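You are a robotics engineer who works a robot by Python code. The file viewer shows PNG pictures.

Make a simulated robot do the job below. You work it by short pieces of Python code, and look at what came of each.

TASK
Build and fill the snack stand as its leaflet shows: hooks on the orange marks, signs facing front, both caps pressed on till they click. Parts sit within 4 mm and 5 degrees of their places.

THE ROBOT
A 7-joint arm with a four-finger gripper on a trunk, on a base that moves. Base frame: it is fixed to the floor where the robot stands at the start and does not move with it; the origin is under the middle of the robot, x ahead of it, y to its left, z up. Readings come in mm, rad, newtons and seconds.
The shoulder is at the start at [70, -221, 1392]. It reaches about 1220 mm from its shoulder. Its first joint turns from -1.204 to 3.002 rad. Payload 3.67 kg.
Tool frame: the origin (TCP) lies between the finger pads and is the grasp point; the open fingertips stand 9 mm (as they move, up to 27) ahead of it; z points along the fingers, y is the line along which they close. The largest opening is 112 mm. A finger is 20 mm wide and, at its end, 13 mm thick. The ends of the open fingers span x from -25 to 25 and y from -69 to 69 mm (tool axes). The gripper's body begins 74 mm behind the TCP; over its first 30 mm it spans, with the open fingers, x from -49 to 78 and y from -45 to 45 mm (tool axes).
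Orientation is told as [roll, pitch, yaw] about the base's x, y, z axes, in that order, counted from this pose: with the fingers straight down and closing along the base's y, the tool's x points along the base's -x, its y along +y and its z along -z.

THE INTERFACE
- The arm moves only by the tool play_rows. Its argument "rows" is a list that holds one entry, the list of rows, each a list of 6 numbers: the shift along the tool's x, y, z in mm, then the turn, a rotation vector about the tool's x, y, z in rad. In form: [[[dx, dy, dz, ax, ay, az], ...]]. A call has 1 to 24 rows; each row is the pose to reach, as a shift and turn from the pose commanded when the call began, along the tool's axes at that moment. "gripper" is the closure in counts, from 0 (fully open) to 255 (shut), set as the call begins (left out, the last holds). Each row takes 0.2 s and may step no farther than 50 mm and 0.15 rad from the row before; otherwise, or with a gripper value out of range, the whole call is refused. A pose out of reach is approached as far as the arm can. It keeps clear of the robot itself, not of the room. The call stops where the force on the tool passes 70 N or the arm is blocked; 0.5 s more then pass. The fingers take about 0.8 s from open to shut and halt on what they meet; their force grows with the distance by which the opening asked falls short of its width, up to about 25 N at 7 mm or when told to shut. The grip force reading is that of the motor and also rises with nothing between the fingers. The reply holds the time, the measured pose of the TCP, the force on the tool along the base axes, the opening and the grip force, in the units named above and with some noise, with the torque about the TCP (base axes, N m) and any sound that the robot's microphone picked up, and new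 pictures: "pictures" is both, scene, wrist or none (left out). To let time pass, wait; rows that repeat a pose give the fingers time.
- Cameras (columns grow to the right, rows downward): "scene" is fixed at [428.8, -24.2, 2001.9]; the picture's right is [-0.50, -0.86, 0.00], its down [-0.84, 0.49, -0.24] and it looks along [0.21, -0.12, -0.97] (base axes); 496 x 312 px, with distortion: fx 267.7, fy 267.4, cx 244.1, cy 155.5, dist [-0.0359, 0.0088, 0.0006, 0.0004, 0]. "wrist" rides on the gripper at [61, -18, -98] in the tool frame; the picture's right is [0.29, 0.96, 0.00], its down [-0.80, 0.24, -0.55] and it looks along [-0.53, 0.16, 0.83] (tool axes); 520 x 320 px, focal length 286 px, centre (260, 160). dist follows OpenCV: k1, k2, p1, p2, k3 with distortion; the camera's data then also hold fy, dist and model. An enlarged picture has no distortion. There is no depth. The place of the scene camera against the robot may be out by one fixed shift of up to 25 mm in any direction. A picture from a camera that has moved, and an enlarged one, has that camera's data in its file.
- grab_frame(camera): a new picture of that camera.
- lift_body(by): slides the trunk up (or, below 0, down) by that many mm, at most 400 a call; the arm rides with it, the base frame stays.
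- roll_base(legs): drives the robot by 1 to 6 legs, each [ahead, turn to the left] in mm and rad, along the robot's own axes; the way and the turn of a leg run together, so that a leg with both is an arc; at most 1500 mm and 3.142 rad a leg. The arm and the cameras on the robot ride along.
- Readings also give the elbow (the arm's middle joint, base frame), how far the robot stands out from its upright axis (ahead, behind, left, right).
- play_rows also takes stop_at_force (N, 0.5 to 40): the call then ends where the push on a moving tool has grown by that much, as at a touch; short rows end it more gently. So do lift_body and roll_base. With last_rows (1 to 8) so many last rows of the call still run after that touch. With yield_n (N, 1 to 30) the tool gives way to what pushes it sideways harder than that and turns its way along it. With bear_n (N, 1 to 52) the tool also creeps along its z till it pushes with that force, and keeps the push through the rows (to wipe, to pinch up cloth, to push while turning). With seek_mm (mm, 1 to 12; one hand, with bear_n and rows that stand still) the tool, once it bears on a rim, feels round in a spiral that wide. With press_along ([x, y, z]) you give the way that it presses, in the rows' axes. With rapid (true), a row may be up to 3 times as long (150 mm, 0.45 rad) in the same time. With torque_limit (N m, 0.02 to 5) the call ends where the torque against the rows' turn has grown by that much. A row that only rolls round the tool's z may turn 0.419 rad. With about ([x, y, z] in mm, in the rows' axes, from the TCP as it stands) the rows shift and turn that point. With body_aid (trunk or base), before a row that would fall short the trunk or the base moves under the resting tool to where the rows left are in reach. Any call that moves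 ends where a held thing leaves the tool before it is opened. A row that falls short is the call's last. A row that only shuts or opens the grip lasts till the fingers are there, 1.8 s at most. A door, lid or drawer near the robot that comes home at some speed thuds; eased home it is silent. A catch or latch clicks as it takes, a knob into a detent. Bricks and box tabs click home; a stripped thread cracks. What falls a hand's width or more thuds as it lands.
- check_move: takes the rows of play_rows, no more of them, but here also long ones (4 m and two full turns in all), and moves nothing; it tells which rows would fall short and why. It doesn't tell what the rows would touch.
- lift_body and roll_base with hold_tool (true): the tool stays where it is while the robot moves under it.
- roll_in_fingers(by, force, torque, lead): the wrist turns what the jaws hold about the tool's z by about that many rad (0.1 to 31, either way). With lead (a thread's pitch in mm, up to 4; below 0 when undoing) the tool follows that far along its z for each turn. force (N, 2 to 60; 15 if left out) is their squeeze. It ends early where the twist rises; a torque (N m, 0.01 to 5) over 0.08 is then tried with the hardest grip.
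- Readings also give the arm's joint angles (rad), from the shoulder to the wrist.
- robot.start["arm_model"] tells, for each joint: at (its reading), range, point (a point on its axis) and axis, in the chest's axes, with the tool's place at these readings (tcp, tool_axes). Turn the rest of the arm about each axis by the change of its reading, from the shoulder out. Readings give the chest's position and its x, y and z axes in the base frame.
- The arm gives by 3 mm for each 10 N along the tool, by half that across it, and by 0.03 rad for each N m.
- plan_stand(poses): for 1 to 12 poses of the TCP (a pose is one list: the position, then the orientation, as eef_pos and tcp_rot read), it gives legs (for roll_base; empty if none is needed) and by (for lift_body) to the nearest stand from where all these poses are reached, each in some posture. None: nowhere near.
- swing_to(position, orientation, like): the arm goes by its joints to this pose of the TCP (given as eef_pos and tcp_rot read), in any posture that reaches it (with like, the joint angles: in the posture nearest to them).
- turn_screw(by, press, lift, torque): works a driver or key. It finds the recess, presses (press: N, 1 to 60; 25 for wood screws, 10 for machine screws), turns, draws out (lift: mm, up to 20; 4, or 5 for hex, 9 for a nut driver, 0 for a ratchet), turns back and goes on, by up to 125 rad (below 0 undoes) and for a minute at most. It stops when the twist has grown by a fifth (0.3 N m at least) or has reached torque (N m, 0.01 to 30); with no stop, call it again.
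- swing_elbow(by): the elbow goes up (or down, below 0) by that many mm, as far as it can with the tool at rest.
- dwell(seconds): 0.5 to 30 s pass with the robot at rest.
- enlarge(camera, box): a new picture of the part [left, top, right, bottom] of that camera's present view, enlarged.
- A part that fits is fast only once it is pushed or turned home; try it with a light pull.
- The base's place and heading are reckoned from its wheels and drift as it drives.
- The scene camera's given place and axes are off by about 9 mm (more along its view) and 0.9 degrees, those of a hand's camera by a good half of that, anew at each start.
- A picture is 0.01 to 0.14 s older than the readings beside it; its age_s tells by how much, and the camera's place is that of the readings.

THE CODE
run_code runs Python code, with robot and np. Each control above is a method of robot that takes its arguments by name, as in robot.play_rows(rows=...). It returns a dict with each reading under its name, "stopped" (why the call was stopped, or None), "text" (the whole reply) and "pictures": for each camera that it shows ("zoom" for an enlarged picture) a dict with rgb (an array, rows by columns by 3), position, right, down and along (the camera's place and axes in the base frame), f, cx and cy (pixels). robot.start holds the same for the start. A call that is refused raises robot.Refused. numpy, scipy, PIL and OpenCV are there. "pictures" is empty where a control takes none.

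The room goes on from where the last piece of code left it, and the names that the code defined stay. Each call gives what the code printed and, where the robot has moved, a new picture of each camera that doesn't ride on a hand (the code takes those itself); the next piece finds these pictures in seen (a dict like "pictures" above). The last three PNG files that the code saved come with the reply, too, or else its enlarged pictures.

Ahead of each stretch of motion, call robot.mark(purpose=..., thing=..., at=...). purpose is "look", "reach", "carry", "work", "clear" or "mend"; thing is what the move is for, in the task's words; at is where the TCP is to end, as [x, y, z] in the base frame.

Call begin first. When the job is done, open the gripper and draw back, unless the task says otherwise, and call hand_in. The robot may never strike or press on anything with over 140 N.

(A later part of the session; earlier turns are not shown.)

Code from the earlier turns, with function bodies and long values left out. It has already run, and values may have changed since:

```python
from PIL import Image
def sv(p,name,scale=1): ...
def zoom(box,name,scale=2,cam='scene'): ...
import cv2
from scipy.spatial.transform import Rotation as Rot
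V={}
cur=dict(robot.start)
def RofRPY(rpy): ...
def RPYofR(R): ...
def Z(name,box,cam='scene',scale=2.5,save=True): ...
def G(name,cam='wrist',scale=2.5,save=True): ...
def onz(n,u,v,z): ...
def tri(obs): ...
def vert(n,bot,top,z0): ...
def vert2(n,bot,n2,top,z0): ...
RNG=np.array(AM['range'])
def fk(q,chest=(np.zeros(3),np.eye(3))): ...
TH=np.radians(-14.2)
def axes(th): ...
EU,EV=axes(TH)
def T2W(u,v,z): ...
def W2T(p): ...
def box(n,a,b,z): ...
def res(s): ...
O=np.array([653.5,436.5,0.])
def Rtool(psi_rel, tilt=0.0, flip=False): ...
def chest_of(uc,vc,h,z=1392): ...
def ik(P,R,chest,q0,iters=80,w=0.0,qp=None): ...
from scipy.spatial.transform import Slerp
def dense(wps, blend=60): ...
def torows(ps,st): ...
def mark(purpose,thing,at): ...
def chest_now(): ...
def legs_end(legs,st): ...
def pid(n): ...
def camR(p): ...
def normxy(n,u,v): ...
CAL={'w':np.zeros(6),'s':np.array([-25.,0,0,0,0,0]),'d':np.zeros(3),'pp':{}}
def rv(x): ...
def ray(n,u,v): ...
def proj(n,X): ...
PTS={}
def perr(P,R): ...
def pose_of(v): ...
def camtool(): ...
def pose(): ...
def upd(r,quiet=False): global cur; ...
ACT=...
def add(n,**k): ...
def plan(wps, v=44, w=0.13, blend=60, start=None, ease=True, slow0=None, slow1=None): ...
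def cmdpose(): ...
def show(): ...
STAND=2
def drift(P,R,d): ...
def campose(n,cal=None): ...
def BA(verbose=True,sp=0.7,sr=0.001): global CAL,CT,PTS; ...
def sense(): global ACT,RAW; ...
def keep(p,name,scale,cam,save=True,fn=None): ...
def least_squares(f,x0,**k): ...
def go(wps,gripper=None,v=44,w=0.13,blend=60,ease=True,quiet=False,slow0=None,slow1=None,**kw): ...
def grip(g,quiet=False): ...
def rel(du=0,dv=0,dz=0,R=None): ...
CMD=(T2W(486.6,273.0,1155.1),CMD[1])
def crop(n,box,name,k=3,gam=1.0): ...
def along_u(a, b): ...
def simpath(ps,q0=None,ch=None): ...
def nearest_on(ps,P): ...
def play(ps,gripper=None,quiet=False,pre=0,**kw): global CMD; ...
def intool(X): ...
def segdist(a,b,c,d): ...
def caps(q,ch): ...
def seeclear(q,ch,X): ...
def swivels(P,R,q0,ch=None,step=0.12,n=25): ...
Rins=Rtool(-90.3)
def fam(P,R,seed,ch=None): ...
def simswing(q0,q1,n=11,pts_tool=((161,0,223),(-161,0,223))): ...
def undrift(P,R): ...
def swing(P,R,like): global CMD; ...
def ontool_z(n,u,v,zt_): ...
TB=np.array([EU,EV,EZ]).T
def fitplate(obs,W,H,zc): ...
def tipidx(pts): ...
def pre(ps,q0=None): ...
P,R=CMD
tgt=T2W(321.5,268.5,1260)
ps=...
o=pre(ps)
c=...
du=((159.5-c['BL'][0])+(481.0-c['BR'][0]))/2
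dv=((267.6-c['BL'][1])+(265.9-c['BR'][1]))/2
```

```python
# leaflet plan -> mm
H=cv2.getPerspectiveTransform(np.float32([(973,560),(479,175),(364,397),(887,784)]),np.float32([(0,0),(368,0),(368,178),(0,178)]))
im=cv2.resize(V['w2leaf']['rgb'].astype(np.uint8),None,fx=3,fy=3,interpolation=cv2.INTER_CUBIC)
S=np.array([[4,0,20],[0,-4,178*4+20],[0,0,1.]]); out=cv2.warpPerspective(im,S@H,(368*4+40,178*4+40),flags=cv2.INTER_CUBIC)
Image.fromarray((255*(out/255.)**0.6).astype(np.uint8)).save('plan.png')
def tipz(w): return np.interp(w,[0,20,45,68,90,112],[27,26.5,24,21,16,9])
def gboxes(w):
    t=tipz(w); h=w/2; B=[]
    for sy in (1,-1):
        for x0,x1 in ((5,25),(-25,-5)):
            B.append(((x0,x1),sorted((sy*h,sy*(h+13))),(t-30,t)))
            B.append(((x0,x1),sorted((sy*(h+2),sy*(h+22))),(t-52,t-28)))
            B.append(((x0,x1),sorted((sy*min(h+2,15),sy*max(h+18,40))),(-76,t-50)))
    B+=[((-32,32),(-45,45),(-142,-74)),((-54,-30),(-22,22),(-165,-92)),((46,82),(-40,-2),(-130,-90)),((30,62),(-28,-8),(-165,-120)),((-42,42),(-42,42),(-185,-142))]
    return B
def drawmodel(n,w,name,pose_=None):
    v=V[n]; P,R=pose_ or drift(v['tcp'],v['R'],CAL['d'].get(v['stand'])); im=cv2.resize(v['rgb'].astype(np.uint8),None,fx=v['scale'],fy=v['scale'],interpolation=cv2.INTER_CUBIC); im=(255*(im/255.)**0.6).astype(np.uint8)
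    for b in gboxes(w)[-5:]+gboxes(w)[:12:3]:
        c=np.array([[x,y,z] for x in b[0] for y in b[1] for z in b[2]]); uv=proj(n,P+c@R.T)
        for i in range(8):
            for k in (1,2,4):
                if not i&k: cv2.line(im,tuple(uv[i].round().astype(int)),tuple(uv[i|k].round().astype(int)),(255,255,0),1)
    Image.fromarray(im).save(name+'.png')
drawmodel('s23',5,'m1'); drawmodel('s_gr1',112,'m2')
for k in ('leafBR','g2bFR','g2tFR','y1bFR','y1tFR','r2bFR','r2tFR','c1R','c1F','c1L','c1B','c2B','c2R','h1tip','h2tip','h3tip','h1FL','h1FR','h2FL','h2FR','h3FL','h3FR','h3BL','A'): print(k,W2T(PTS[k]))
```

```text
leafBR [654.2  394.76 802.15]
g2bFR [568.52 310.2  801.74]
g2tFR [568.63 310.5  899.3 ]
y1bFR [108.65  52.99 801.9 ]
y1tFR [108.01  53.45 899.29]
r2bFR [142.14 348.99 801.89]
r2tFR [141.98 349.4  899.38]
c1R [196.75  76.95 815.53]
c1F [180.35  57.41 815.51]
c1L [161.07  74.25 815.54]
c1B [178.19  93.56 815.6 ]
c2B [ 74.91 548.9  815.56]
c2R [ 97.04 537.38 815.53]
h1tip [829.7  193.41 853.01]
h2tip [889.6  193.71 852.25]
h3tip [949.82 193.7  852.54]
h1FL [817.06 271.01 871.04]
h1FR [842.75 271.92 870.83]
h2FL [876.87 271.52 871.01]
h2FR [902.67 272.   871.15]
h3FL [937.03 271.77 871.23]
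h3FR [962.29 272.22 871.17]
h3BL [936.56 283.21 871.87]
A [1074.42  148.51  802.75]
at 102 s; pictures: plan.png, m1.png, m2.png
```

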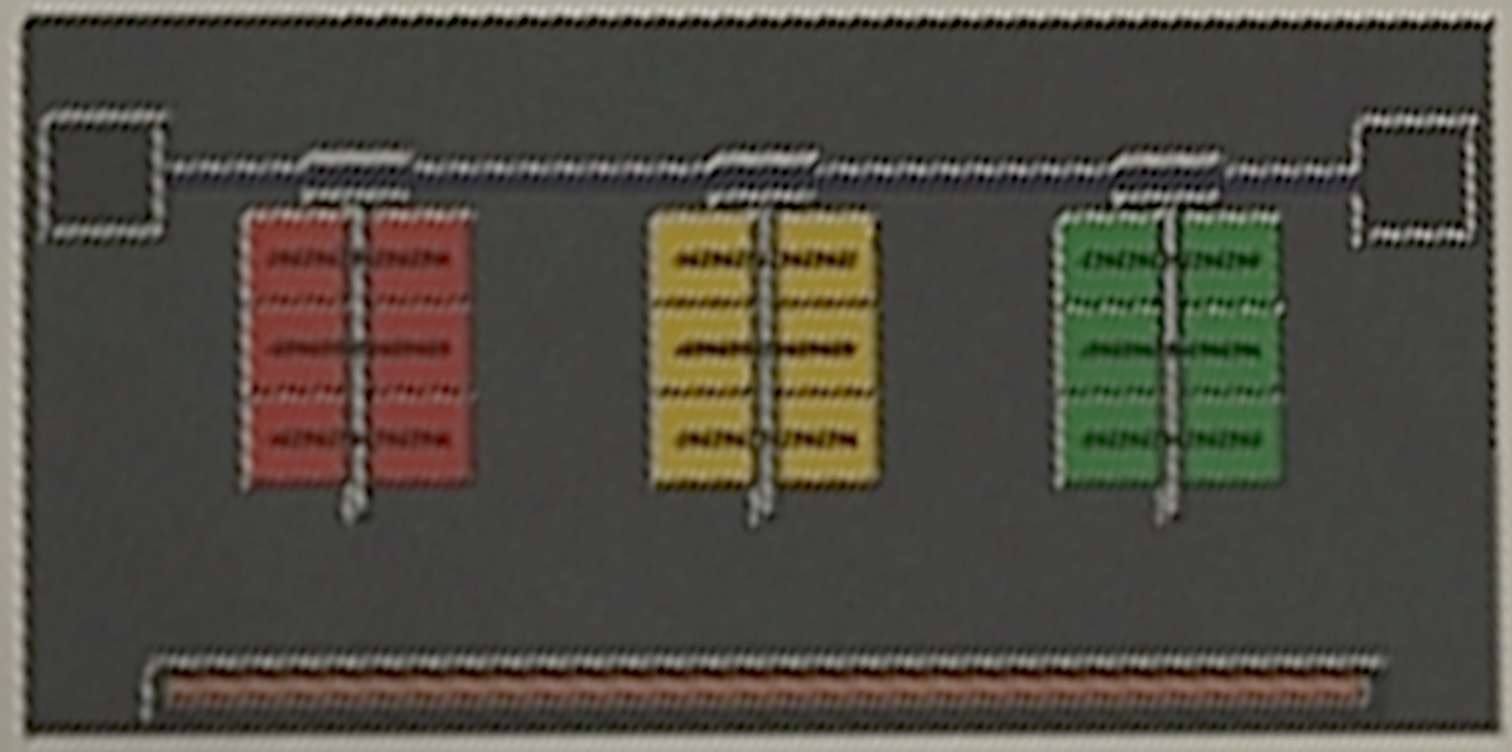

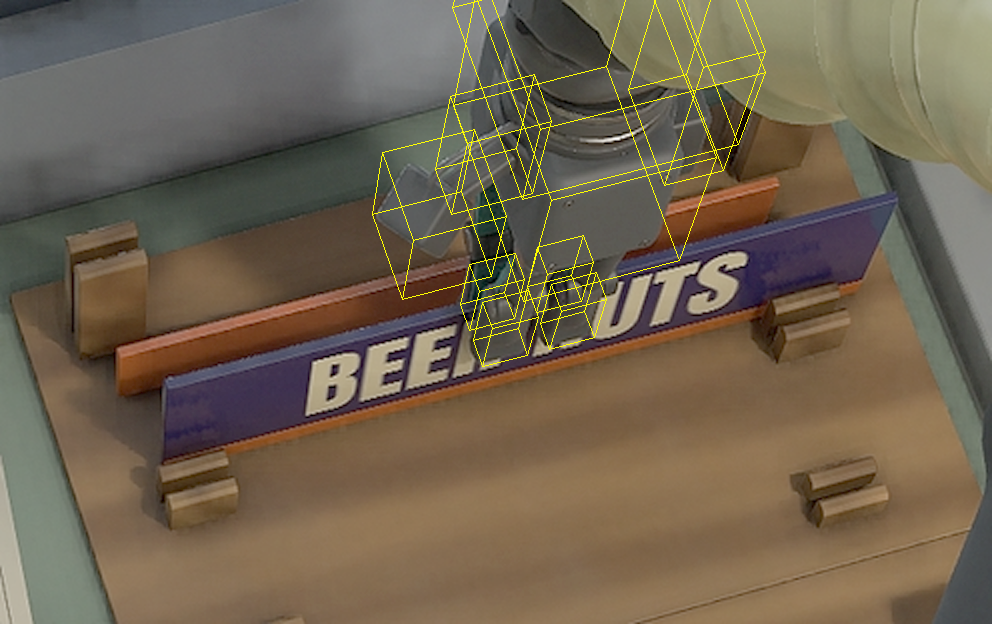

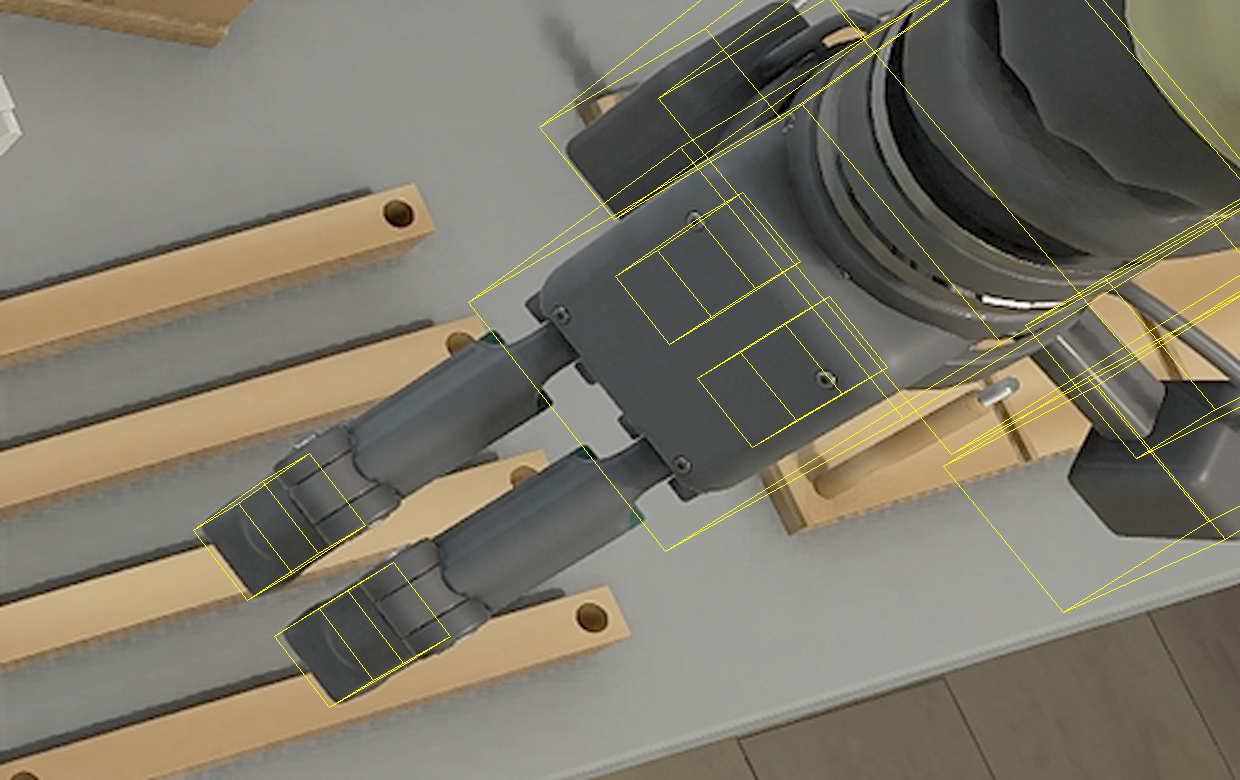

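```python
for o in ([('w7b',357,134),('s_b1',431,241)],[('w7b',432,479),('s_b1',312,301)],[('w7b',448,294),('s_b1',393,290)],[('w7c',1024,897),('s_b2',176,451)],[('w7c',890,856),('s_b2',172,384)],[('w2leaf',1368,437),('w3c',1434,867)],[('w2leaf',1522,345),('w3c',1506,845)],[('w2leaf',1274,633),('w3c',1424,938)]):
    X,e=tri(o); print(W2T(X),e)
ZT=802.0
BAG={}
tops={'red1':('s_b1',[(618,259),(676,240),(640,98)]),'green1':('s_b1',[(483,246),(506,294),(354,368)]),'red2':('s_b1',[(540,601),(597,566),(529,436)]),
'yel1':('s_b2',[(201,493),(272,455),(192,282)]),'red3':('s_b2',[(1030,175),(1032,251),(835,274)]),'green2':('s_b3',[(151,196),(208,178),(161,51)]),'yel2':('s_b3',[(297,449),(352,440),(324,299)]),
'yel3':('s_b3',[(716,391),(704,446),(555,411)]),'green3':('s_b3',[(1084,640),(1032,672),(972,527)])}
for k,(n,p) in tops.items():
    a,b,c=[W2T(onz(n,*q,899.4)) for q in p]; d=c-b; yaw=(np.degrees(np.arctan2(d[1],d[0]))+90)%180-90
    BAG[k]=((a+c)/2,yaw); print(k,((a+c)/2)[:2],'yaw %.1f'%yaw,'t %.1f w %.1f'%(np.linalg.norm(a-b),np.linalg.norm(d)))
for z in (1075,1085,1095): print(W2T(onz('s0',377,222,z)),W2T(onz('s0',685,141,z)))
print(W2T(onz('s0',466,393,802)),W2T(tri([('cC',481,393),('s_gr2',210,290)])[0]))
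```

```text
[122.31 461.36 934.97] [0.4, 0.4]
[ 78.13 454.96 927.88] [0.1, 0.1]
[100.91 456.58 918.36] [0.3, 0.3]
[ 96.1   56.63 932.83] [0.1, 0.1]
[ 91.75  77.48 916.44] [0.1, 0.1]
[557.1  337.3  917.35] [0.0, 0.0]
[556.41 316.13 929.47] [0.1, 0.1]
[553.33 359.05 929.92] [0.3, 0.3]
red1 [177.47 484.33] yaw -88.0 t 20.2 w 55.1
green1 [100.63 458.11] yaw 12.5 t 19.9 w 55.0
red2 [124.63 372.89] yaw -75.3 t 21.4 w 53.2
yel1 [91.26 77.85] yaw -76.8 t 21.3 w 54.8
red3 [298.37  63.76] yaw -9.8 t 21.4 w 55.4
green2 [555.89 337.25] yaw -86.5 t 22.3 w 54.3
yel2 [584.37 226.24] yaw 84.6 t 20.4 w 55.4
yel3 [695.92 182.39] yaw -30.2 t 21.6 w 56.0
green3 [811.47  76.5 ] yaw -86.8 t 22.6 w 57.2
[ 240.47  533.9  1075.  ] [ 649.73  535.18 1075.  ]
[ 243.51  526.78 1085.  ] [ 648.3   528.04 1085.  ]
[ 246.56  519.67 1095.  ] [ 646.86  520.91 1095.  ]
[239.19 391.26 802.  ] [ 653.43  546.35 1062.99]
at 102 s; pictures: none, as the robot has not moved
```

```python
ENV={}
def ebox(name,u0,u1,v0,v1,z0,z1): ENV[name]=(np.array([(u0+u1)/2,(v0+v1)/2,(z0+z1)/2]),np.array([(u1-u0)/2,(v1-v0)/2,(z1-z0)/2]),0.)
ebox('table',28,2000,-10,620,760,802); ebox('wall',-2000,3000,628,900,0,892); ebox('wall2',985,3000,628,900,0,2500); ebox('window',-2000,3000,669,900,0,2500)
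ebox('base',136,505,129,309,802,813); ebox('slot',165,477,131,148,802,824)
ebox('postL',140,172,254,285,802,858); ebox('postR',470,502,252,284,802,858); ebox('postL.',143,169,256,283,802,1178); ebox('postR.',473,499,255,282,802,1178); ebox('panel',165,477,265,272,868,1158)
for i in range(14):
    v0=390+i*155/14; ebox('leaf%d'%i,236,656,v0,605,802,802+(i+1)*262/14)
ebox('gholdL',715,750,543,570,802,865); ebox('gholdR',1020,1055,543,570,802,865); ebox('cup1',1028,1060,173,205,802,850); ebox('cup2',1028,1060,284,316,802,850)
ebox('strip',722,1028,521,529,802,838); ebox('hookrack',785,995,266,290,802,872); ebox('hrods',825,955,192,272,843,856); ebox('crate',1130,1500,300,620,802,1100)
for k,(c,yaw) in BAG.items():
    ENV[k]=(np.array([c[0],c[1],850.7]),np.array([28,11,48.7]),np.radians(yaw)); ENV[k+'.']=(np.array([c[0],c[1],915]),np.array([22,1.5,15]),np.radians(yaw))
def sample_box(b,st=7):
    ax=[np.linspace(lo,hi,max(2,int(np.ceil((hi-lo)/st))+1)) for lo,hi in b]; g=np.array(np.meshgrid(*ax)).reshape(3,-1).T
    m=np.zeros(len(g),bool)
    for i in range(3): m|=(g[:,i]==ax[i][0])|(g[:,i]==ax[i][-1])
    return g[m]
def sdf(Pt,e):
    c,h,y=e; d=Pt-c
    if y: d=d@rv([0,0,y])
    q=np.abs(d)-h; return np.linalg.norm(np.maximum(q,0),axis=1)+np.minimum(q.max(1),0)
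def toT(P): return (P-O)@TB
def clear(ps,w,o=None,held=None,skip=(),thr=25,sub=2,q0=None):
    o=o or simpath(ps,q0); g=np.vstack([sample_box(b) for b in gboxes(w)]); res={}
    seq=[]
    for i in range(len(ps)):
        if i: 
            for s in np.arange(1,sub)/sub: seq.append((i,ps[i-1][0]*(1-s)+ps[i][0]*s,Slerp([0,1],Rot.from_matrix([ps[i-1][1],ps[i][1]]))(s).as_matrix(),o[i-1][1]*(1-s)+o[i][1]*s))
        seq.append((i,*ps[i],o[i][1]))
    for i,P,R,pts in seq:
        sets=[('hand',toT(P+g@R.T),0)]
        for nm,a,b,r in (('upper',pts[1],pts[3],75),('fore',pts[3],pts[4],72),('fore',pts[4],pts[5],56),('wrist',pts[5],P-R[:,2]*190,54)): sets.append((nm,toT(np.linspace(a,b,14)),r))
        if held is not None: sets.append(('held',toT(P+held@R.T),0))
        for k,e in ENV.items():
            if k.rstrip('.') in skip: continue
            for nm,Pt,r in sets:
                if np.linalg.norm(Pt[0]-e[0])-np.linalg.norm(e[1])>700: continue
                d=sdf(Pt,e).min()-r; kk=(k.rstrip('.') if not k.startswith('leaf') else 'leaf',nm)
                if d<thr and d<res.get(kk,(1e9,))[0]: res[kk]=(round(float(d)),i)
    print('clear',res); return res
P,R=CMD
cap1=(PTS['c1R']+PTS['c1F']+PTS['c1L']+PTS['c1B'])/4; print(W2T(cap1))
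tgt=cap1.copy(); tgt[2]=885; Rc1=Rtool(-40.5)
ps=plan([(P+[0,0,80],R,45),(T2W(250,120,1215),Rtool(-65),80),(T2W(182,76,1020),Rc1,70),(tgt,Rc1)],start=CMD,v=46,slow0=(25,25),slow1=(10,18))
o=pre(ps); clear(ps+[(cap1+[0,0,14],Rc1)],48)
print(robot.check_move(rows=[torows(ps,CMD)])['text'])
```

```text
[179.09  75.54 815.54]
rows 17 qend [ 2.17 -0.4   0.38  2.13 -0.27  0.12  1.8 ] margin [0.37 0.   1.86 0.19 1.78 1.34 0.42] ikerr 0.4669 elb [ 297.  151. 1634.] tip [360 774]
clear {('panel', 'hand'): (20, 1), ('base', 'hand'): (10, 17), ('slot', 'hand'): (12, 17), ('table', 'hand'): (4, 17), ('yel1', 'hand'): (22, 17)}
every row is in reach
at 102 s; pictures: scene
```

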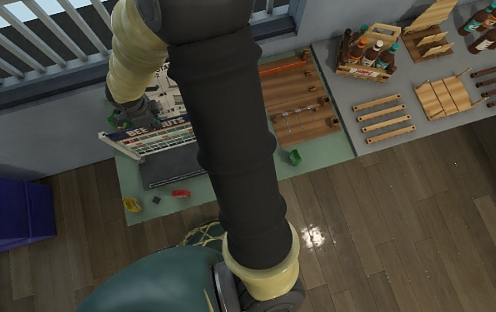

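```python
def ik(P,R,chest,q0,iters=80):
    q=np.array(q0,float); lo=RNG[:,0]+0.01; hi=RNG[:,1]-0.01
    for it in range(iters):
        p,Rr,pts,axs=fk(q,chest)
        e=np.r_[(P-p)/300,Rot.from_matrix(R@Rr.T).as_rotvec()]
        J=np.vstack([np.cross(axs,p-pts).T/300,axs.T]); n=np.linalg.norm(e)
        if n<1e-4: break
        if n>0.3: e*=0.3/n
        free=np.ones(7,bool)
        for _ in range(3):
            Jf=J*free; dq=Jf.T@np.linalg.solve(Jf@Jf.T+1e-3*np.eye(6),e)
            bad=free&(((q+dq<lo)&(dq<0))|((q+dq>hi)&(dq>0)))
            if not bad.any(): break
            free&=~bad
        q=np.clip(q+dq,lo,hi)
    return q,n
c2=[onz('w7b',*p,815.5) for p in [(205,70),(346,183),(280,298),(139,188)]]; cap2=np.mean(c2,0); print([W2T(p)[:2] for p in c2],W2T(cap2))
d=W2T(c2[1])-W2T(c2[0])+W2T(c2[2])-W2T(c2[3]); print(np.degrees(np.arctan2(d[1],d[0])))
cT=W2T(cur['chest position']); print(cT, np.degrees(cur['robot x, y, heading'][2]-TH))
for h in (12,17,22):
  for z in (1393,1250):
    ch=chest_of(cT[0],cT[1],h,z); Pg=cap2+[0,0,14]; Rg=Rtool(-27)
    best=[]
    for q in swivels(Pg,Rg,[1.7,0.0,0.2,1.0,-0.3,-0.6,1.2],ch,step=0.15,n=6):
        pts=fk(q,ch)[2]; dd=min(min(sdf(toT(np.linspace(a,b,30)),ENV[k]).min()-r for k in ('panel','postL.')) for a,b,r in ((pts[1],pts[3],75),(pts[3],pts[4],72),(pts[4],pts[5],56)))
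        best.append((round(dd),round(q[2],1)))
    print(h,z,'j4 %.2f'%q[3],best)
```

```text
[array([ 96.94, 537.43]), array([ 85.59, 514.96]), array([ 63.53, 526.23]), array([ 75.07, 548.96])] [ 80.28 531.9  815.5 ]
-116.85522842431314
[ 312.06 -327.04 1393.4 ] 2.5116609793312064
12 1393 j4 0.93 [(57, np.float64(-0.1)), (57, np.float64(-0.1)), (57, np.float64(-0.1)), (62, np.float64(-0.0)), (68, np.float64(0.0)), (74, np.float64(0.1)), (79, np.float64(0.2)), (85, np.float64(0.3)), (90, np.float64(0.4)), (89, np.float64(0.5)), (83, np.float64(0.7)), (74, np.float64(0.8)), (60, np.float64(0.9))]
12 1250 j4 1.13 [(43, np.float64(-0.0)), (43, np.float64(-0.0)), (43, np.float64(-0.0)), (48, np.float64(0.0)), (55, np.float64(0.1)), (63, np.float64(0.2)), (71, np.float64(0.3)), (80, np.float64(0.4)), (80, np.float64(0.5)), (77, np.float64(0.6)), (69, np.float64(0.7)), (57, np.float64(0.8)), (36, np.float64(1.0))]
17 1393 j4 1.02 [(59, np.float64(-0.3)), (64, np.float64(-0.2)), (71, np.float64(-0.1)), (77, np.float64(-0.0)), (83, np.float64(0.0)), (88, np.float64(0.1)), (92, np.float64(0.2)), (97, np.float64(0.3)), (101, np.float64(0.4)), (106, np.float64(0.5)), (103, np.float64(0.6)), (95, np.float64(0.7)), (83, np.float64(0.9))]
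17 1250 j4 1.21 [(44, np.float64(-0.2)), (46, np.float64(-0.2)), (54, np.float64(-0.1)), (61, np.float64(0.0)), (67, np.float64(0.1)), (74, np.float64(0.2)), (82, np.float64(0.3)), (89, np.float64(0.3)), (96, np.float64(0.4)), (93, np.float64(0.5)), (87, np.float64(0.6)), (75, np.float64(0.8)), (50, np.float64(0.9))]
22 1393 j4 1.10 [(70, np.float64(-0.3)), (77, np.float64(-0.2)), (83, np.float64(-0.1)), (89, np.float64(-0.0)), (94, np.float64(0.0)), (99, np.float64(0.1)), (103, np.float64(0.2)), (107, np.float64(0.3)), (111, np.float64(0.4)), (116, np.float64(0.5)), (120, np.float64(0.6)), (114, np.float64(0.7)), (104, np.float64(0.8))]
22 1250 j4 1.28 [(51, np.float64(-0.3)), (58, np.float64(-0.2)), (65, np.float64(-0.1)), (73, np.float64(-0.0)), (79, np.float64(0.1)), (85, np.float64(0.1)), (91, np.float64(0.2)), (98, np.float64(0.3)), (105, np.float64(0.4)), (108, np.float64(0.5)), (104, np.float64(0.6)), (86, np.float64(0.7)), (61, np.float64(0.9))]
at 102 s; pictures: none, as the robot has not moved
```

```python
P,R=CMD; Rc2=Rtool(-26.9); Rcap=Rtool(-90.3)
g1=cap1+[0,0,14]; g2=cap2+[0,0,14]; pL=T2W(156,270,1200); pR=T2W(486,268,1200)
segs=[('toCap1',[(P+[0,0,80],R,45),(T2W(250,120,1215),Rtool(-65),80),(T2W(182,76,1020),Rc1,70),(g1,Rc1)]),
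('cap1L',[(g1+[0,0,170],Rc1,70),(T2W(160,170,1250),Rtool(-80),70),(pL+[0,0,45],Rcap,25),(pL,Rcap)]),
('toCap2',[(pL+[0,0,50],Rcap,30),(T2W(85,500,1130),Rc2,80),(g2+[0,0,130],Rc2,50),(g2,Rc2)]),
('cap2R',[(g2+[0,0,190],Rc2,70),(T2W(180,440,1260),Rtool(-50),90),(pR+[0,0,55],Rcap,30),(pR,Rcap)])]
def simsegs(segs,st,q,w=48,**k):
    for nm,wps in segs:
        ps=plan(wps,start=st); print(nm,end=' '); o=pre(ps,q); clear(ps,w,o,**k); q=o[-1][0]; st=ps[-1]
    return st,q
simsegs(segs,CMD,cur['joint angles'])
print(robot.check_move(rows=[torows([(P+[0,0,80],R),(T2W(85,500,1230),Rc2),(g2+[0,0,130],Rc2),(g2,Rc2)],CMD)])['text'])
print(robot.check_move(rows=[torows([(P+[0,0,80],R),(T2W(182,76,1120),Rc1),(g1,Rc1)],CMD)])['text'])
```

```text
toCap1 rows 17 qend [ 1.41  0.14  0.94  2.04 -2.06 -1.09  2.82] margin [0.37 0.01 1.62 0.19 0.81 0.92 0.05] ikerr 0.0815 elb [ 554.  262. 1289.] tip [359 791]
clear {('panel', 'hand'): (20, 0), ('slot', 'hand'): (12, 15), ('base', 'hand'): (10, 16), ('table', 'hand'): (4, 16), ('yel1', 'hand'): (22, 16), ('postR', 'fore'): (-20, 16), ('panel', 'fore'): (-11, 16)}
cap1L rows 16 qend [ 2.35  0.01  0.79  1.91 -0.8  -0.8   2.85] margin [0.52 0.41 0.95 0.29 0.83 0.39 0.03] ikerr 0.0636 elb [ 493.  140. 1739.] tip [330 835]
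clear {('table', 'hand'): (20, 0), ('base', 'hand'): (14, 0), ('slot', 'hand'): (12, 0), ('postR', 'fore'): (-11, 0), ('panel', 'fore'): (-2, 0), ('postL', 'hand'): (10, 15)}
toCap2 rows 19 qend [ 1.42 -0.2   0.84  0.71 -1.1  -1.01  1.34] margin [0.6  0.2  1.62 0.61 1.77 0.89 0.16] ikerr 0.0001 elb [ 378.  240. 1292.] tip [ 206 1093]
clear {('postL', 'hand'): (19, 0), ('green1', 'hand'): (0, 18), ('table', 'hand'): (4, 18)}
cap2R rows 22 qend [ 2.49  0.6   0.48  2.2  -1.11 -0.86  2.63] margin [0.43 0.21 1.64 0.31 1.75 0.88 0.37] ikerr 0.0001 elb [ 795.   56. 1723.] tip [ 669 1094]
clear {('table', 'hand'): (21, 0), ('green1', 'hand'): (7, 0), ('postR', 'hand'): (10, 21)}
every row is in reach
every row is in reach
at 102 s; pictures: scene
```

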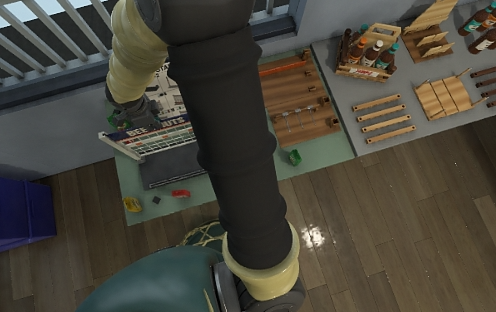

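```python
CH=None
_chest_now=chest_now
def chest_now(): return CH or _chest_now()
def turned(P,R,a):
    c=_chest_now()[0].copy(); c[2]=0; Rz=rv([0,0,a]); return Rz@(P-c)+c,Rz@R
for a in (0.28,0.36):
  for (psi1,psiL,psi2,psiR) in ((-40.5,-90.3,-116.9,-90.3),(49.5,89.7,153.1,89.7)):
    print('==',a,psi1); CH=None
    ps=plan([(P+[0,0,75],R,40),(P+[0,0,85]-EV*40,R)],start=CMD); q=simpath(ps)[-1][0]; st=turned(*ps[-1],a); c,Rc=_chest_now(); CH=(c,rv([0,0,a])@Rc)
    Rc1=Rtool(psi1);RL=Rtool(psiL);Rc2=Rtool(psi2);RR=Rtool(psiR); Rm=Rtool((psi1-75)/2)
    segs=[('toCap1',[(T2W(180,100,1200),Rm,80),(T2W(180,76,1000),Rc1,70),(g1,Rc1)]),
    ('cap1L',[(g1+[0,0,170],Rc1,70),(T2W(160,170,1250),RL,70),(pL+[0,0,45],RL,25),(pL,RL)]),
    ('toCap2',[(pL+[0,0,50],RL,30),(T2W(85,500,1130),Rc2,80),(g2+[0,0,130],Rc2,50),(g2,Rc2)]),
    ('cap2R',[(g2+[0,0,190],Rc2,70),(T2W(180,440,1260),RR,90),(pR+[0,0,55],RR,30),(pR,RR)])]
    simsegs(segs,st,q)
CH=None
```

```text
== 0.28 -40.5
toCap1 rows 14 qend [ 1.93 -0.32  0.27  2.05 -1.12 -0.08  2.6 ] margin [0.33 0.08 1.99 0.11 1.75 1.37 0.4 ] ikerr 0.2078 elb [ 185.  200. 1533.] tip [363 811]
clear {('slot', 'hand'): (12, 12), ('base', 'hand'): (10, 13), ('table', 'hand'): (4, 13), ('yel1', 'hand'): (22, 13)}
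cap1L rows 17 qend [ 2.5   0.12  0.48  2.07 -0.66 -0.64  2.79] margin [0.33 0.03 2.   0.15 1.74 1.31 0.11] ikerr 0.1985 elb [ 438.  142. 1790.] tip [375 805]
clear {('table', 'hand'): (20, 0), ('base', 'hand'): (14, 0), ('slot', 'hand'): (12, 0), ('postL', 'hand'): (10, 16)}
toCap2 rows 16 qend [ 1.65 -0.03  0.34  1.05 -0.55 -0.69  2.86] margin [0.43 0.37 2.05 0.45 2.21 1.21 0.08] ikerr 0.0000 elb [ 309.  294. 1402.] tip [ 379 1114]
clear {('postL', 'hand'): (19, 0), ('green1', 'hand'): (11, 15), ('table', 'hand'): (4, 15)}
cap2R rows 22 qend [ 2.81  0.58 -0.05  2.34 -0.99 -0.65  2.52] margin [0.08 0.38 2.12 0.18 1.87 1.13 0.12] ikerr 0.0000 elb [ 716.   65. 1793.] tip [ 776 1113]
clear {('table', 'hand'): (21, 0), ('green1', 'hand'): (14, 0), ('postR', 'hand'): (10, 21)}
== 0.28 49.5
toCap1 rows 23 qend [ 1.79 -0.06  0.46  2.15 -2.2  -0.55  1.9 ] margin [0.35 0.32 1.89 0.11 0.66 1.35 0.46] ikerr 0.0001 elb [ 291.  280. 1472.] tip [375 806]
clear {('yel1', 'hand'): (19, 22), ('slot', 'hand'): (11, 22), ('base', 'hand'): (9, 22), ('red3', 'hand'): (16, 21), ('table', 'hand'): (4, 22)}
cap1L rows 16 qend [ 2.33  0.36  0.72  2.07 -1.04 -0.88 -0.05] margin [0.52 0.21 1.78 0.15 0.68 1.08 1.1 ] ikerr 0.0001 elb [ 534.  218. 1715.] tip [470 815]
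clear {('table', 'hand'): (20, 0), ('base', 'hand'): (13, 0), ('slot', 'hand'): (11, 0), ('yel1', 'hand'): (22, 0), ('red3', 'hand'): (17, 0), ('postL', 'hand'): (10, 15)}
toCap2 rows 19 qend [ 1.5   0.19  0.85  1.05 -1.21 -0.91 -1.59] margin [0.61 0.59 1.66 0.45 1.65 0.9  1.41] ikerr 0.0000 elb [ 406.  318. 1334.] tip [ 476 1108]
clear {('postL', 'hand'): (19, 0), ('green1', 'hand'): (13, 18), ('table', 'hand'): (4, 18)}
cap2R rows 24 qend [ 2.7   1.11  0.33  2.34 -1.36 -1.18 -0.34] margin [0.21 0.6  1.68 0.18 1.5  0.77 1.42] ikerr 0.0001 elb [ 893.   82. 1599.] tip [ 919 1108]
clear {('table', 'hand'): (21, 0), ('green1', 'hand'): (17, 1), ('postR', 'hand'): (10, 23)}
== 0.36 -40.5
toCap1 rows 14 qend [ 1.91 -0.39  0.2   2.19  0.21  0.31  1.34] margin [0.32 0.01 2.03 0.07 1.9  1.37 0.38] ikerr 0.0001 elb [ 119.  170. 1519.] tip [368 762]
clear {('slot', 'hand'): (12, 12), ('base', 'hand'): (10, 13), ('table', 'hand'): (4, 13), ('yel1', 'hand'): (22, 13)}
cap1L rows 17 qend [ 2.66 -0.33  0.07  2.11  0.5  -0.56  1.77] margin [0.13 0.02 2.22 0.11 2.32 1.38 1.19] ikerr 0.0000 elb [ 228.   -4. 1811.] tip [210 758]
clear {('table', 'hand'): (20, 0), ('base', 'hand'): (14, 0), ('slot', 'hand'): (12, 0), ('postL', 'hand'): (10, 16)}
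toCap2 rows 16 qend [ 1.69 -0.3  -0.3   1.12  0.57 -0.65  2.24] margin [0.26 0.03 2.27 0.4  2.29 1.22 0.77] ikerr 0.0000 elb [ 160.  228. 1416.] tip [ 256 1092]
clear {('postL', 'hand'): (19, 0), ('green1', 'hand'): (11, 15), ('table', 'hand'): (4, 15)}
cap2R rows 22 qend [ 2.73  0.08 -0.4   2.37  0.24 -0.37  1.35] margin [0.15 0.07 2.15 0.14 2.29 1.23 0.77] ikerr 0.0000 elb [ 448.   62. 1855.] tip [ 602 1091]
clear {('table', 'hand'): (21, 0), ('green1', 'hand'): (14, 0), ('postR', 'hand'): (10, 21)}
== 0.36 49.5
toCap1 rows 23 qend [ 1.78  0.01  0.43  2.19 -2.27 -0.56  1.98] margin [0.34 0.37 1.95 0.07 0.59 1.35 0.46] ikerr 0.0001 elb [ 275.  293. 1470.] tip [401 807]
clear {('yel1', 'hand'): (19, 22), ('slot', 'hand'): (11, 22), ('base', 'hand'): (9, 22), ('red3', 'hand'): (16, 21), ('table', 'hand'): (4, 22)}
cap1L rows 16 qend [ 2.38  0.42  0.64  2.11 -1.05 -0.85 -0.03] margin [0.47 0.23 1.86 0.11 0.61 1.1  1.03] ikerr 0.0001 elb [ 527.  224. 1725.] tip [527 804]
clear {('table', 'hand'): (20, 0), ('base', 'hand'): (13, 0), ('slot', 'hand'): (11, 0), ('yel1', 'hand'): (22, 0), ('red3', 'hand'): (17, 0), ('postL', 'hand'): (10, 15)}
toCap2 rows 19 qend [ 1.54  0.29  0.8   1.12 -1.2  -0.87 -1.56] margin [0.55 0.69 1.72 0.4  1.66 0.93 1.44] ikerr 0.0000 elb [ 402.  336. 1351.] tip [ 543 1096]
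clear {('postL', 'hand'): (19, 0), ('green1', 'hand'): (13, 18), ('table', 'hand'): (4, 18)}
cap2R rows 24 qend [ 2.86  1.32  0.24  2.37 -1.44 -1.37 -0.31] margin [0.05 0.7  1.74 0.14 1.42 0.59 1.45] ikerr 0.0001 elb [ 922.   86. 1514.] tip [ 980 1096]
clear {('table', 'hand'): (21, 0), ('green1', 'hand'): (17, 1), ('postR', 'hand'): (10, 23)}
at 102 s; pictures: none, as the robot has not moved
```

```python
def roll(legs,**k):
    global CMD,STAND
    a=RAW; off=(ACT[1].T@(CMD[0]-ACT[0]),ACT[1].T@CMD[1]); dprev=CAL['d'].get(STAND,np.zeros(3))
    r=robot.roll_base(legs=legs,**k); STAND+=1; CAL['d'][STAND]=dprev.copy(); upd(r)
    CMD=(ACT[0]+ACT[1]@off[0],ACT[1]@off[1]); print(cur['robot x, y, heading'],cur['chest axes'][2]); return r
P,R=CMD
mark('clear','header sign',P+[0,0,85])
go([(P+[0,0,75],R,40),(P+[0,0,85]-EV*40,R)],gripper=145,pre=1,v=40,slow0=(20,25))
mark('reach','first cap',cap1+[0,0,70])
roll([[0,0.28]])
Rc1=Rtool(49.5); tgt=cap1.copy(); tgt[2]=880
ps=plan([(T2W(180,100,1200),Rtool(-12),80),(T2W(180,76,1000),Rc1,70),(tgt,Rc1)],start=CMD,w=0.145,slow1=(10,20))
o=pre(ps); clear(ps,48,o); print(robot.check_move(rows=[torows(ps[-24:],CMD)])['text'])
Z('s26',[85,85,235,215],scale=2.5)
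```

```text
t 104.6 T [ 323.9  227.2 1246.1] F [0.4 1.1 0. ] Tq [-0.01 -0.01  0.04] w 48.3 gf 0.1 | q [ 2.62  0.15  0.54  2.18 -0.63 -0.66  2.57] elb [ 574.   38. 1826.] chz 1393.4 stop None []
   err [ 2.6 -2.1  0.6] [ 0.7  3.1 -3. ] lean [0.0, -0.0001]
t 106.2 T [ 169.8  210.4 1246.2] F [ 0.  -0.1 -0.9] Tq [-0.01 -0.02  0.02] w 48.3 gf 0.0 | q [ 2.62  0.14  0.54  2.18 -0.63 -0.66  2.57] elb [ 466.   97. 1827.] chz 1394.9 stop None []
[260.7, 209.3, 0.068] [0.0004, 0.0003, 1.0]
rows 21 qend [ 1.89 -0.07  0.48  2.22 -2.14 -0.52  1.88] margin [0.35 0.32 1.89 0.11 0.73 1.34 0.47] ikerr 0.0000 elb [ 294.  268. 1528.] tip [373 796]
clear {('yel1', 'hand'): (22, 18)}
every row is in reach
at 106 s; pictures: scene, s26.png
```

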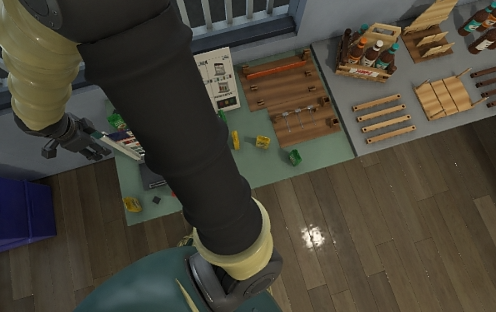

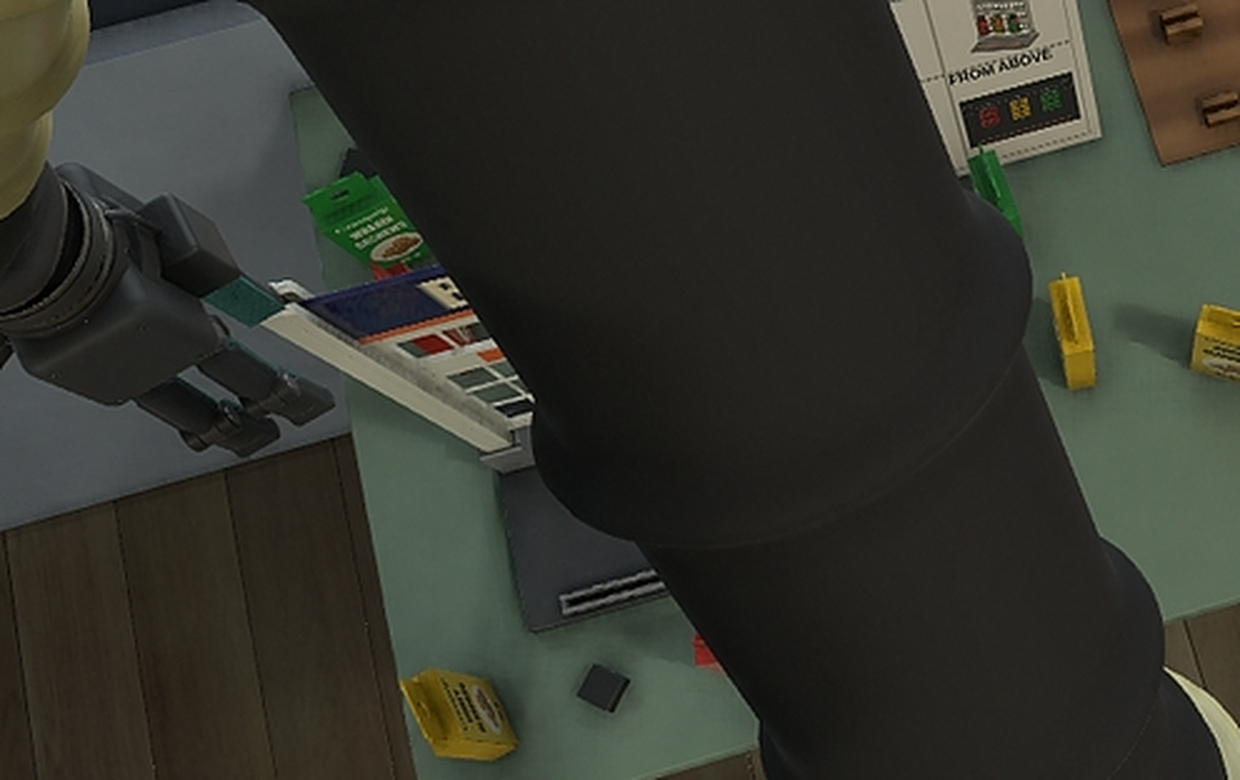

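```python
G('w26',scale=3,save=False)
play(ps)
G('w27',scale=3)
print(proj('w27',[PTS[k] for k in ('c1R','c1F','c1L','c1B','baseFL','y1bFR')]))
```

```text
t 110.8 T [176.7  73.9 884.4] F [-0.8  0.1 -0.2] Tq [-0.02 -0.    0.01] w 48.3 gf 0.0 | q [ 1.89 -0.05  0.5   2.23 -2.12 -0.54  1.86] elb [ 304.  274. 1526.] chz 1395.0 stop None []
   err [-2.3 -1.6  4.4] [ 6.5  6.2 -5. ] lean [0.0001, 0.0]
[[720.16 187.95]
 [843.42 222.62]
 [804.9  335.11]
 [689.46 302.14]
 [637.05 498.25]
 [961.39 453.39]]
at 111 s; pictures: scene, w27.png
```

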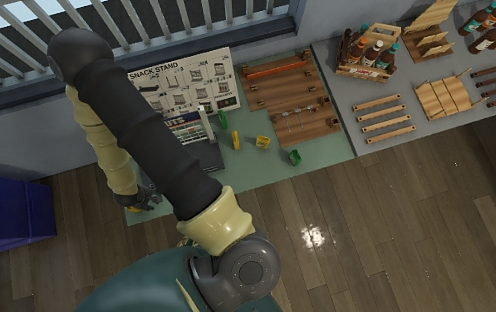

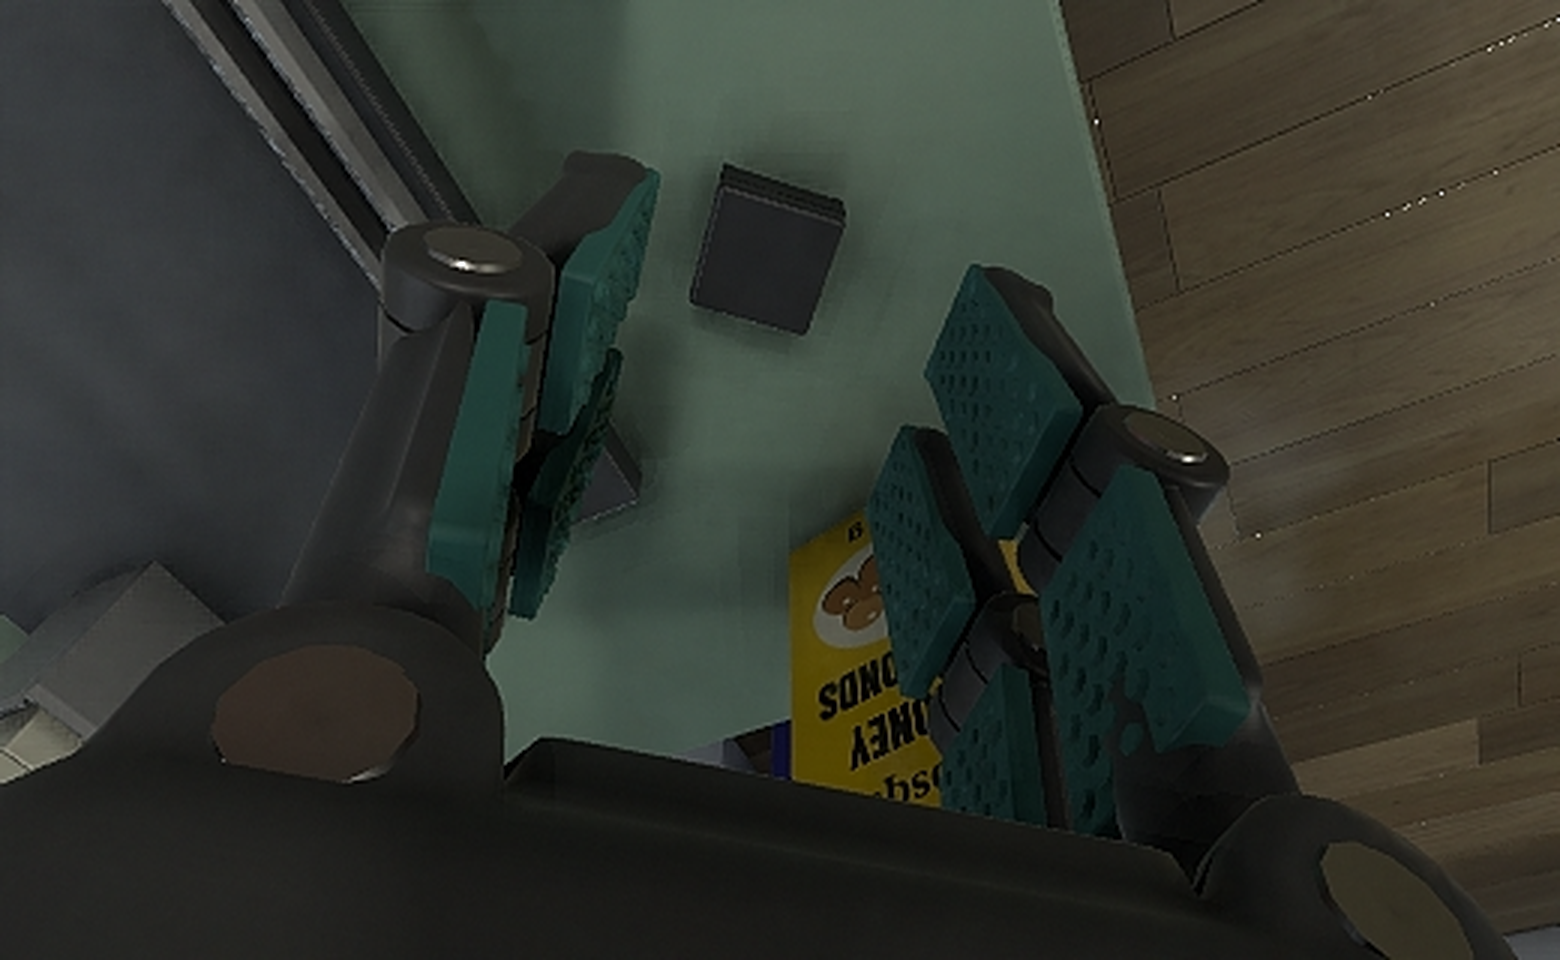

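```python
Z('w27a',[215,48,300,118],'wrist',3,save=False); v=V['w27a']; Image.fromarray((255*(v['rgb']/255.)**0.5).astype(np.uint8)).resize((1560,960),Image.LANCZOS).save('w27a.png')
```

```text
at 111 s; pictures: w27a.png
```

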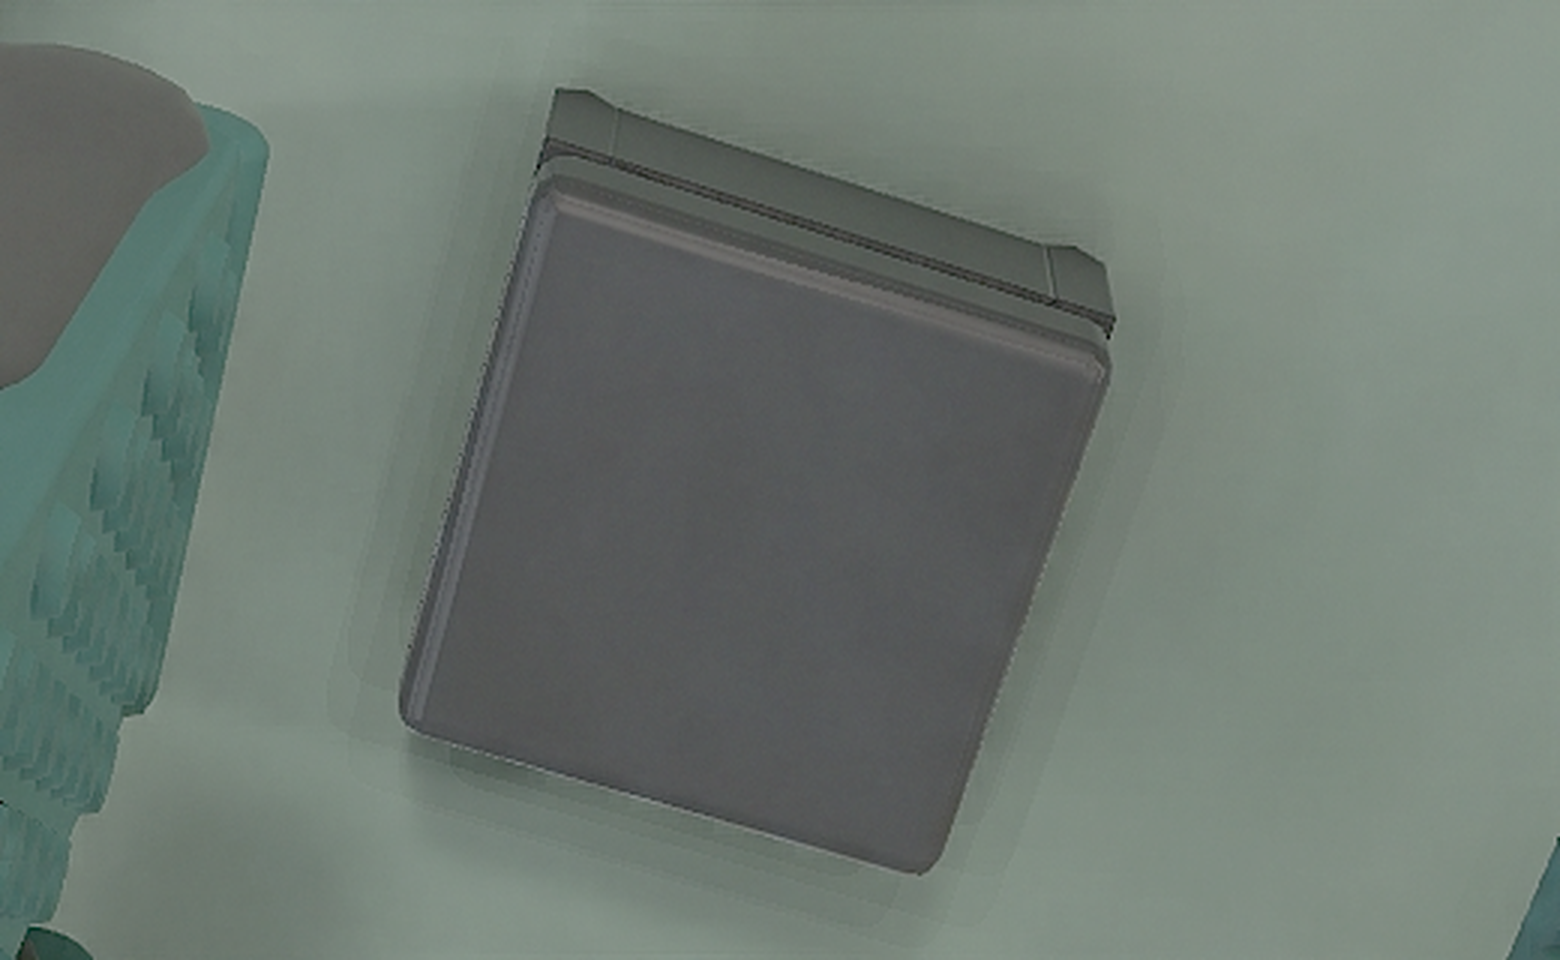

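```python
cc=[onz('w27a',*p,815.0) for p in [(545,190),(1112,365),(932,880),(395,722)]]; print([intool(p) for p in cc]); c=np.mean(cc,0); d=W2T(c)-W2T(ACT[0]); print(W2T(c),d)
mark('reach','first cap',c+[0,0,16])
go([rel(d[0]*0.8,d[1]*0.8,-25),rel(d[0]*0.8,d[1]*0.8,831.5-ACT[0][2])],v=22,blend=8)
Z('w28a',[190,50,340,200],'wrist',2)
print(intool(c))
```

```text
[array([ 14.19, -15.34,  69.33]), array([13.91, 10.59, 69.31]), array([-11.89,  10.3 ,  69.54]), array([-11.33, -16.1 ,  69.56])]
[178.96  75.56 815.  ] [  2.22   1.65 -69.44]
t 112.2 T [178.1  74.4 831.6] F [0.3 0.5 0.4] Tq [-0.03 -0.01  0.  ] w 48.3 gf 0.1 | q [ 1.78 -0.05  0.47  2.15 -2.2  -0.57  1.89] elb [ 302.  284. 1469.] chz 1394.6 stop None []
   err [-2.8 -2.4  4.5] [ 4.8  5.6 -2. ] lean [0.0003, -0.0004]
[ 0.07 -1.46 16.56]
at 112 s; pictures: scene, w28a.png
```

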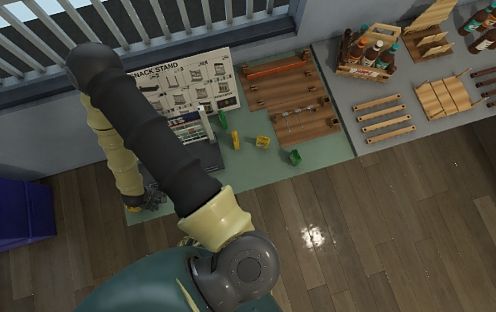

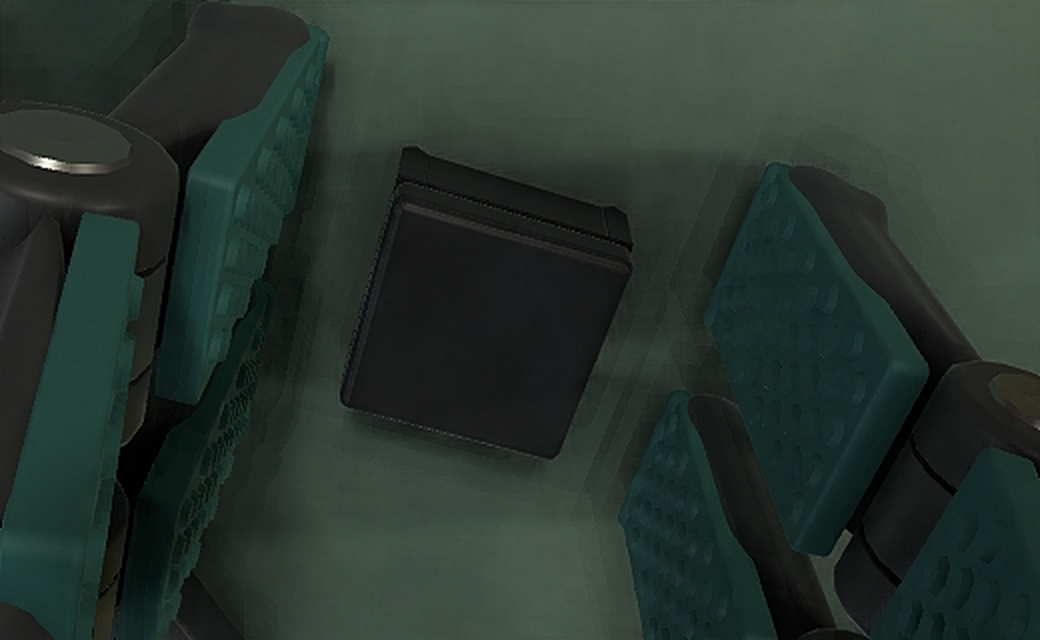

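```python
px=[(396,200),(633,264),(557,461),(339,402)]
for z in (14,16.5,19): 
    q=np.array([ontool_z('w28a',*p,z) for p in px]); print(z,q.mean(0),[round(np.linalg.norm(q[i]-q[i-1]),1) for i in range(4)])
print(W2T(tri([('w28a',403,148),('w27a',557,89)])[0]))
grip(255)
Z('w29a',[190,50,340,200],'wrist',2)
```

```text
14 [ 1.52 -1.59 14.  ] [np.float64(24.7), np.float64(25.4), np.float64(25.6), np.float64(25.8)]
16.5 [ 0.28 -1.26 16.5 ] [np.float64(25.3), np.float64(25.9), np.float64(26.1), np.float64(26.4)]
19 [-0.97 -0.93 19.  ] [np.float64(25.8), np.float64(26.5), np.float64(26.6), np.float64(26.9)]
[198.22  76.22 802.81]
t 112.7 T [178.1  74.6 831.4] F [-0.7  0.6  1.8] Tq [-0.03 -0.02 -0.02] w 26.9 gf 24.6 | q [ 1.78 -0.05  0.47  2.15 -2.2  -0.56  1.88] elb [ 297.  287. 1470.] chz 1394.6 stop None ['mean force: [-0.05, 0.09, 0.05]']
   err [-2.8 -2.3  4.3] [ 4.6  5.9 -1.8] lean [0.0002, -0.0002]
at 113 s; pictures: scene, w29a.png
```

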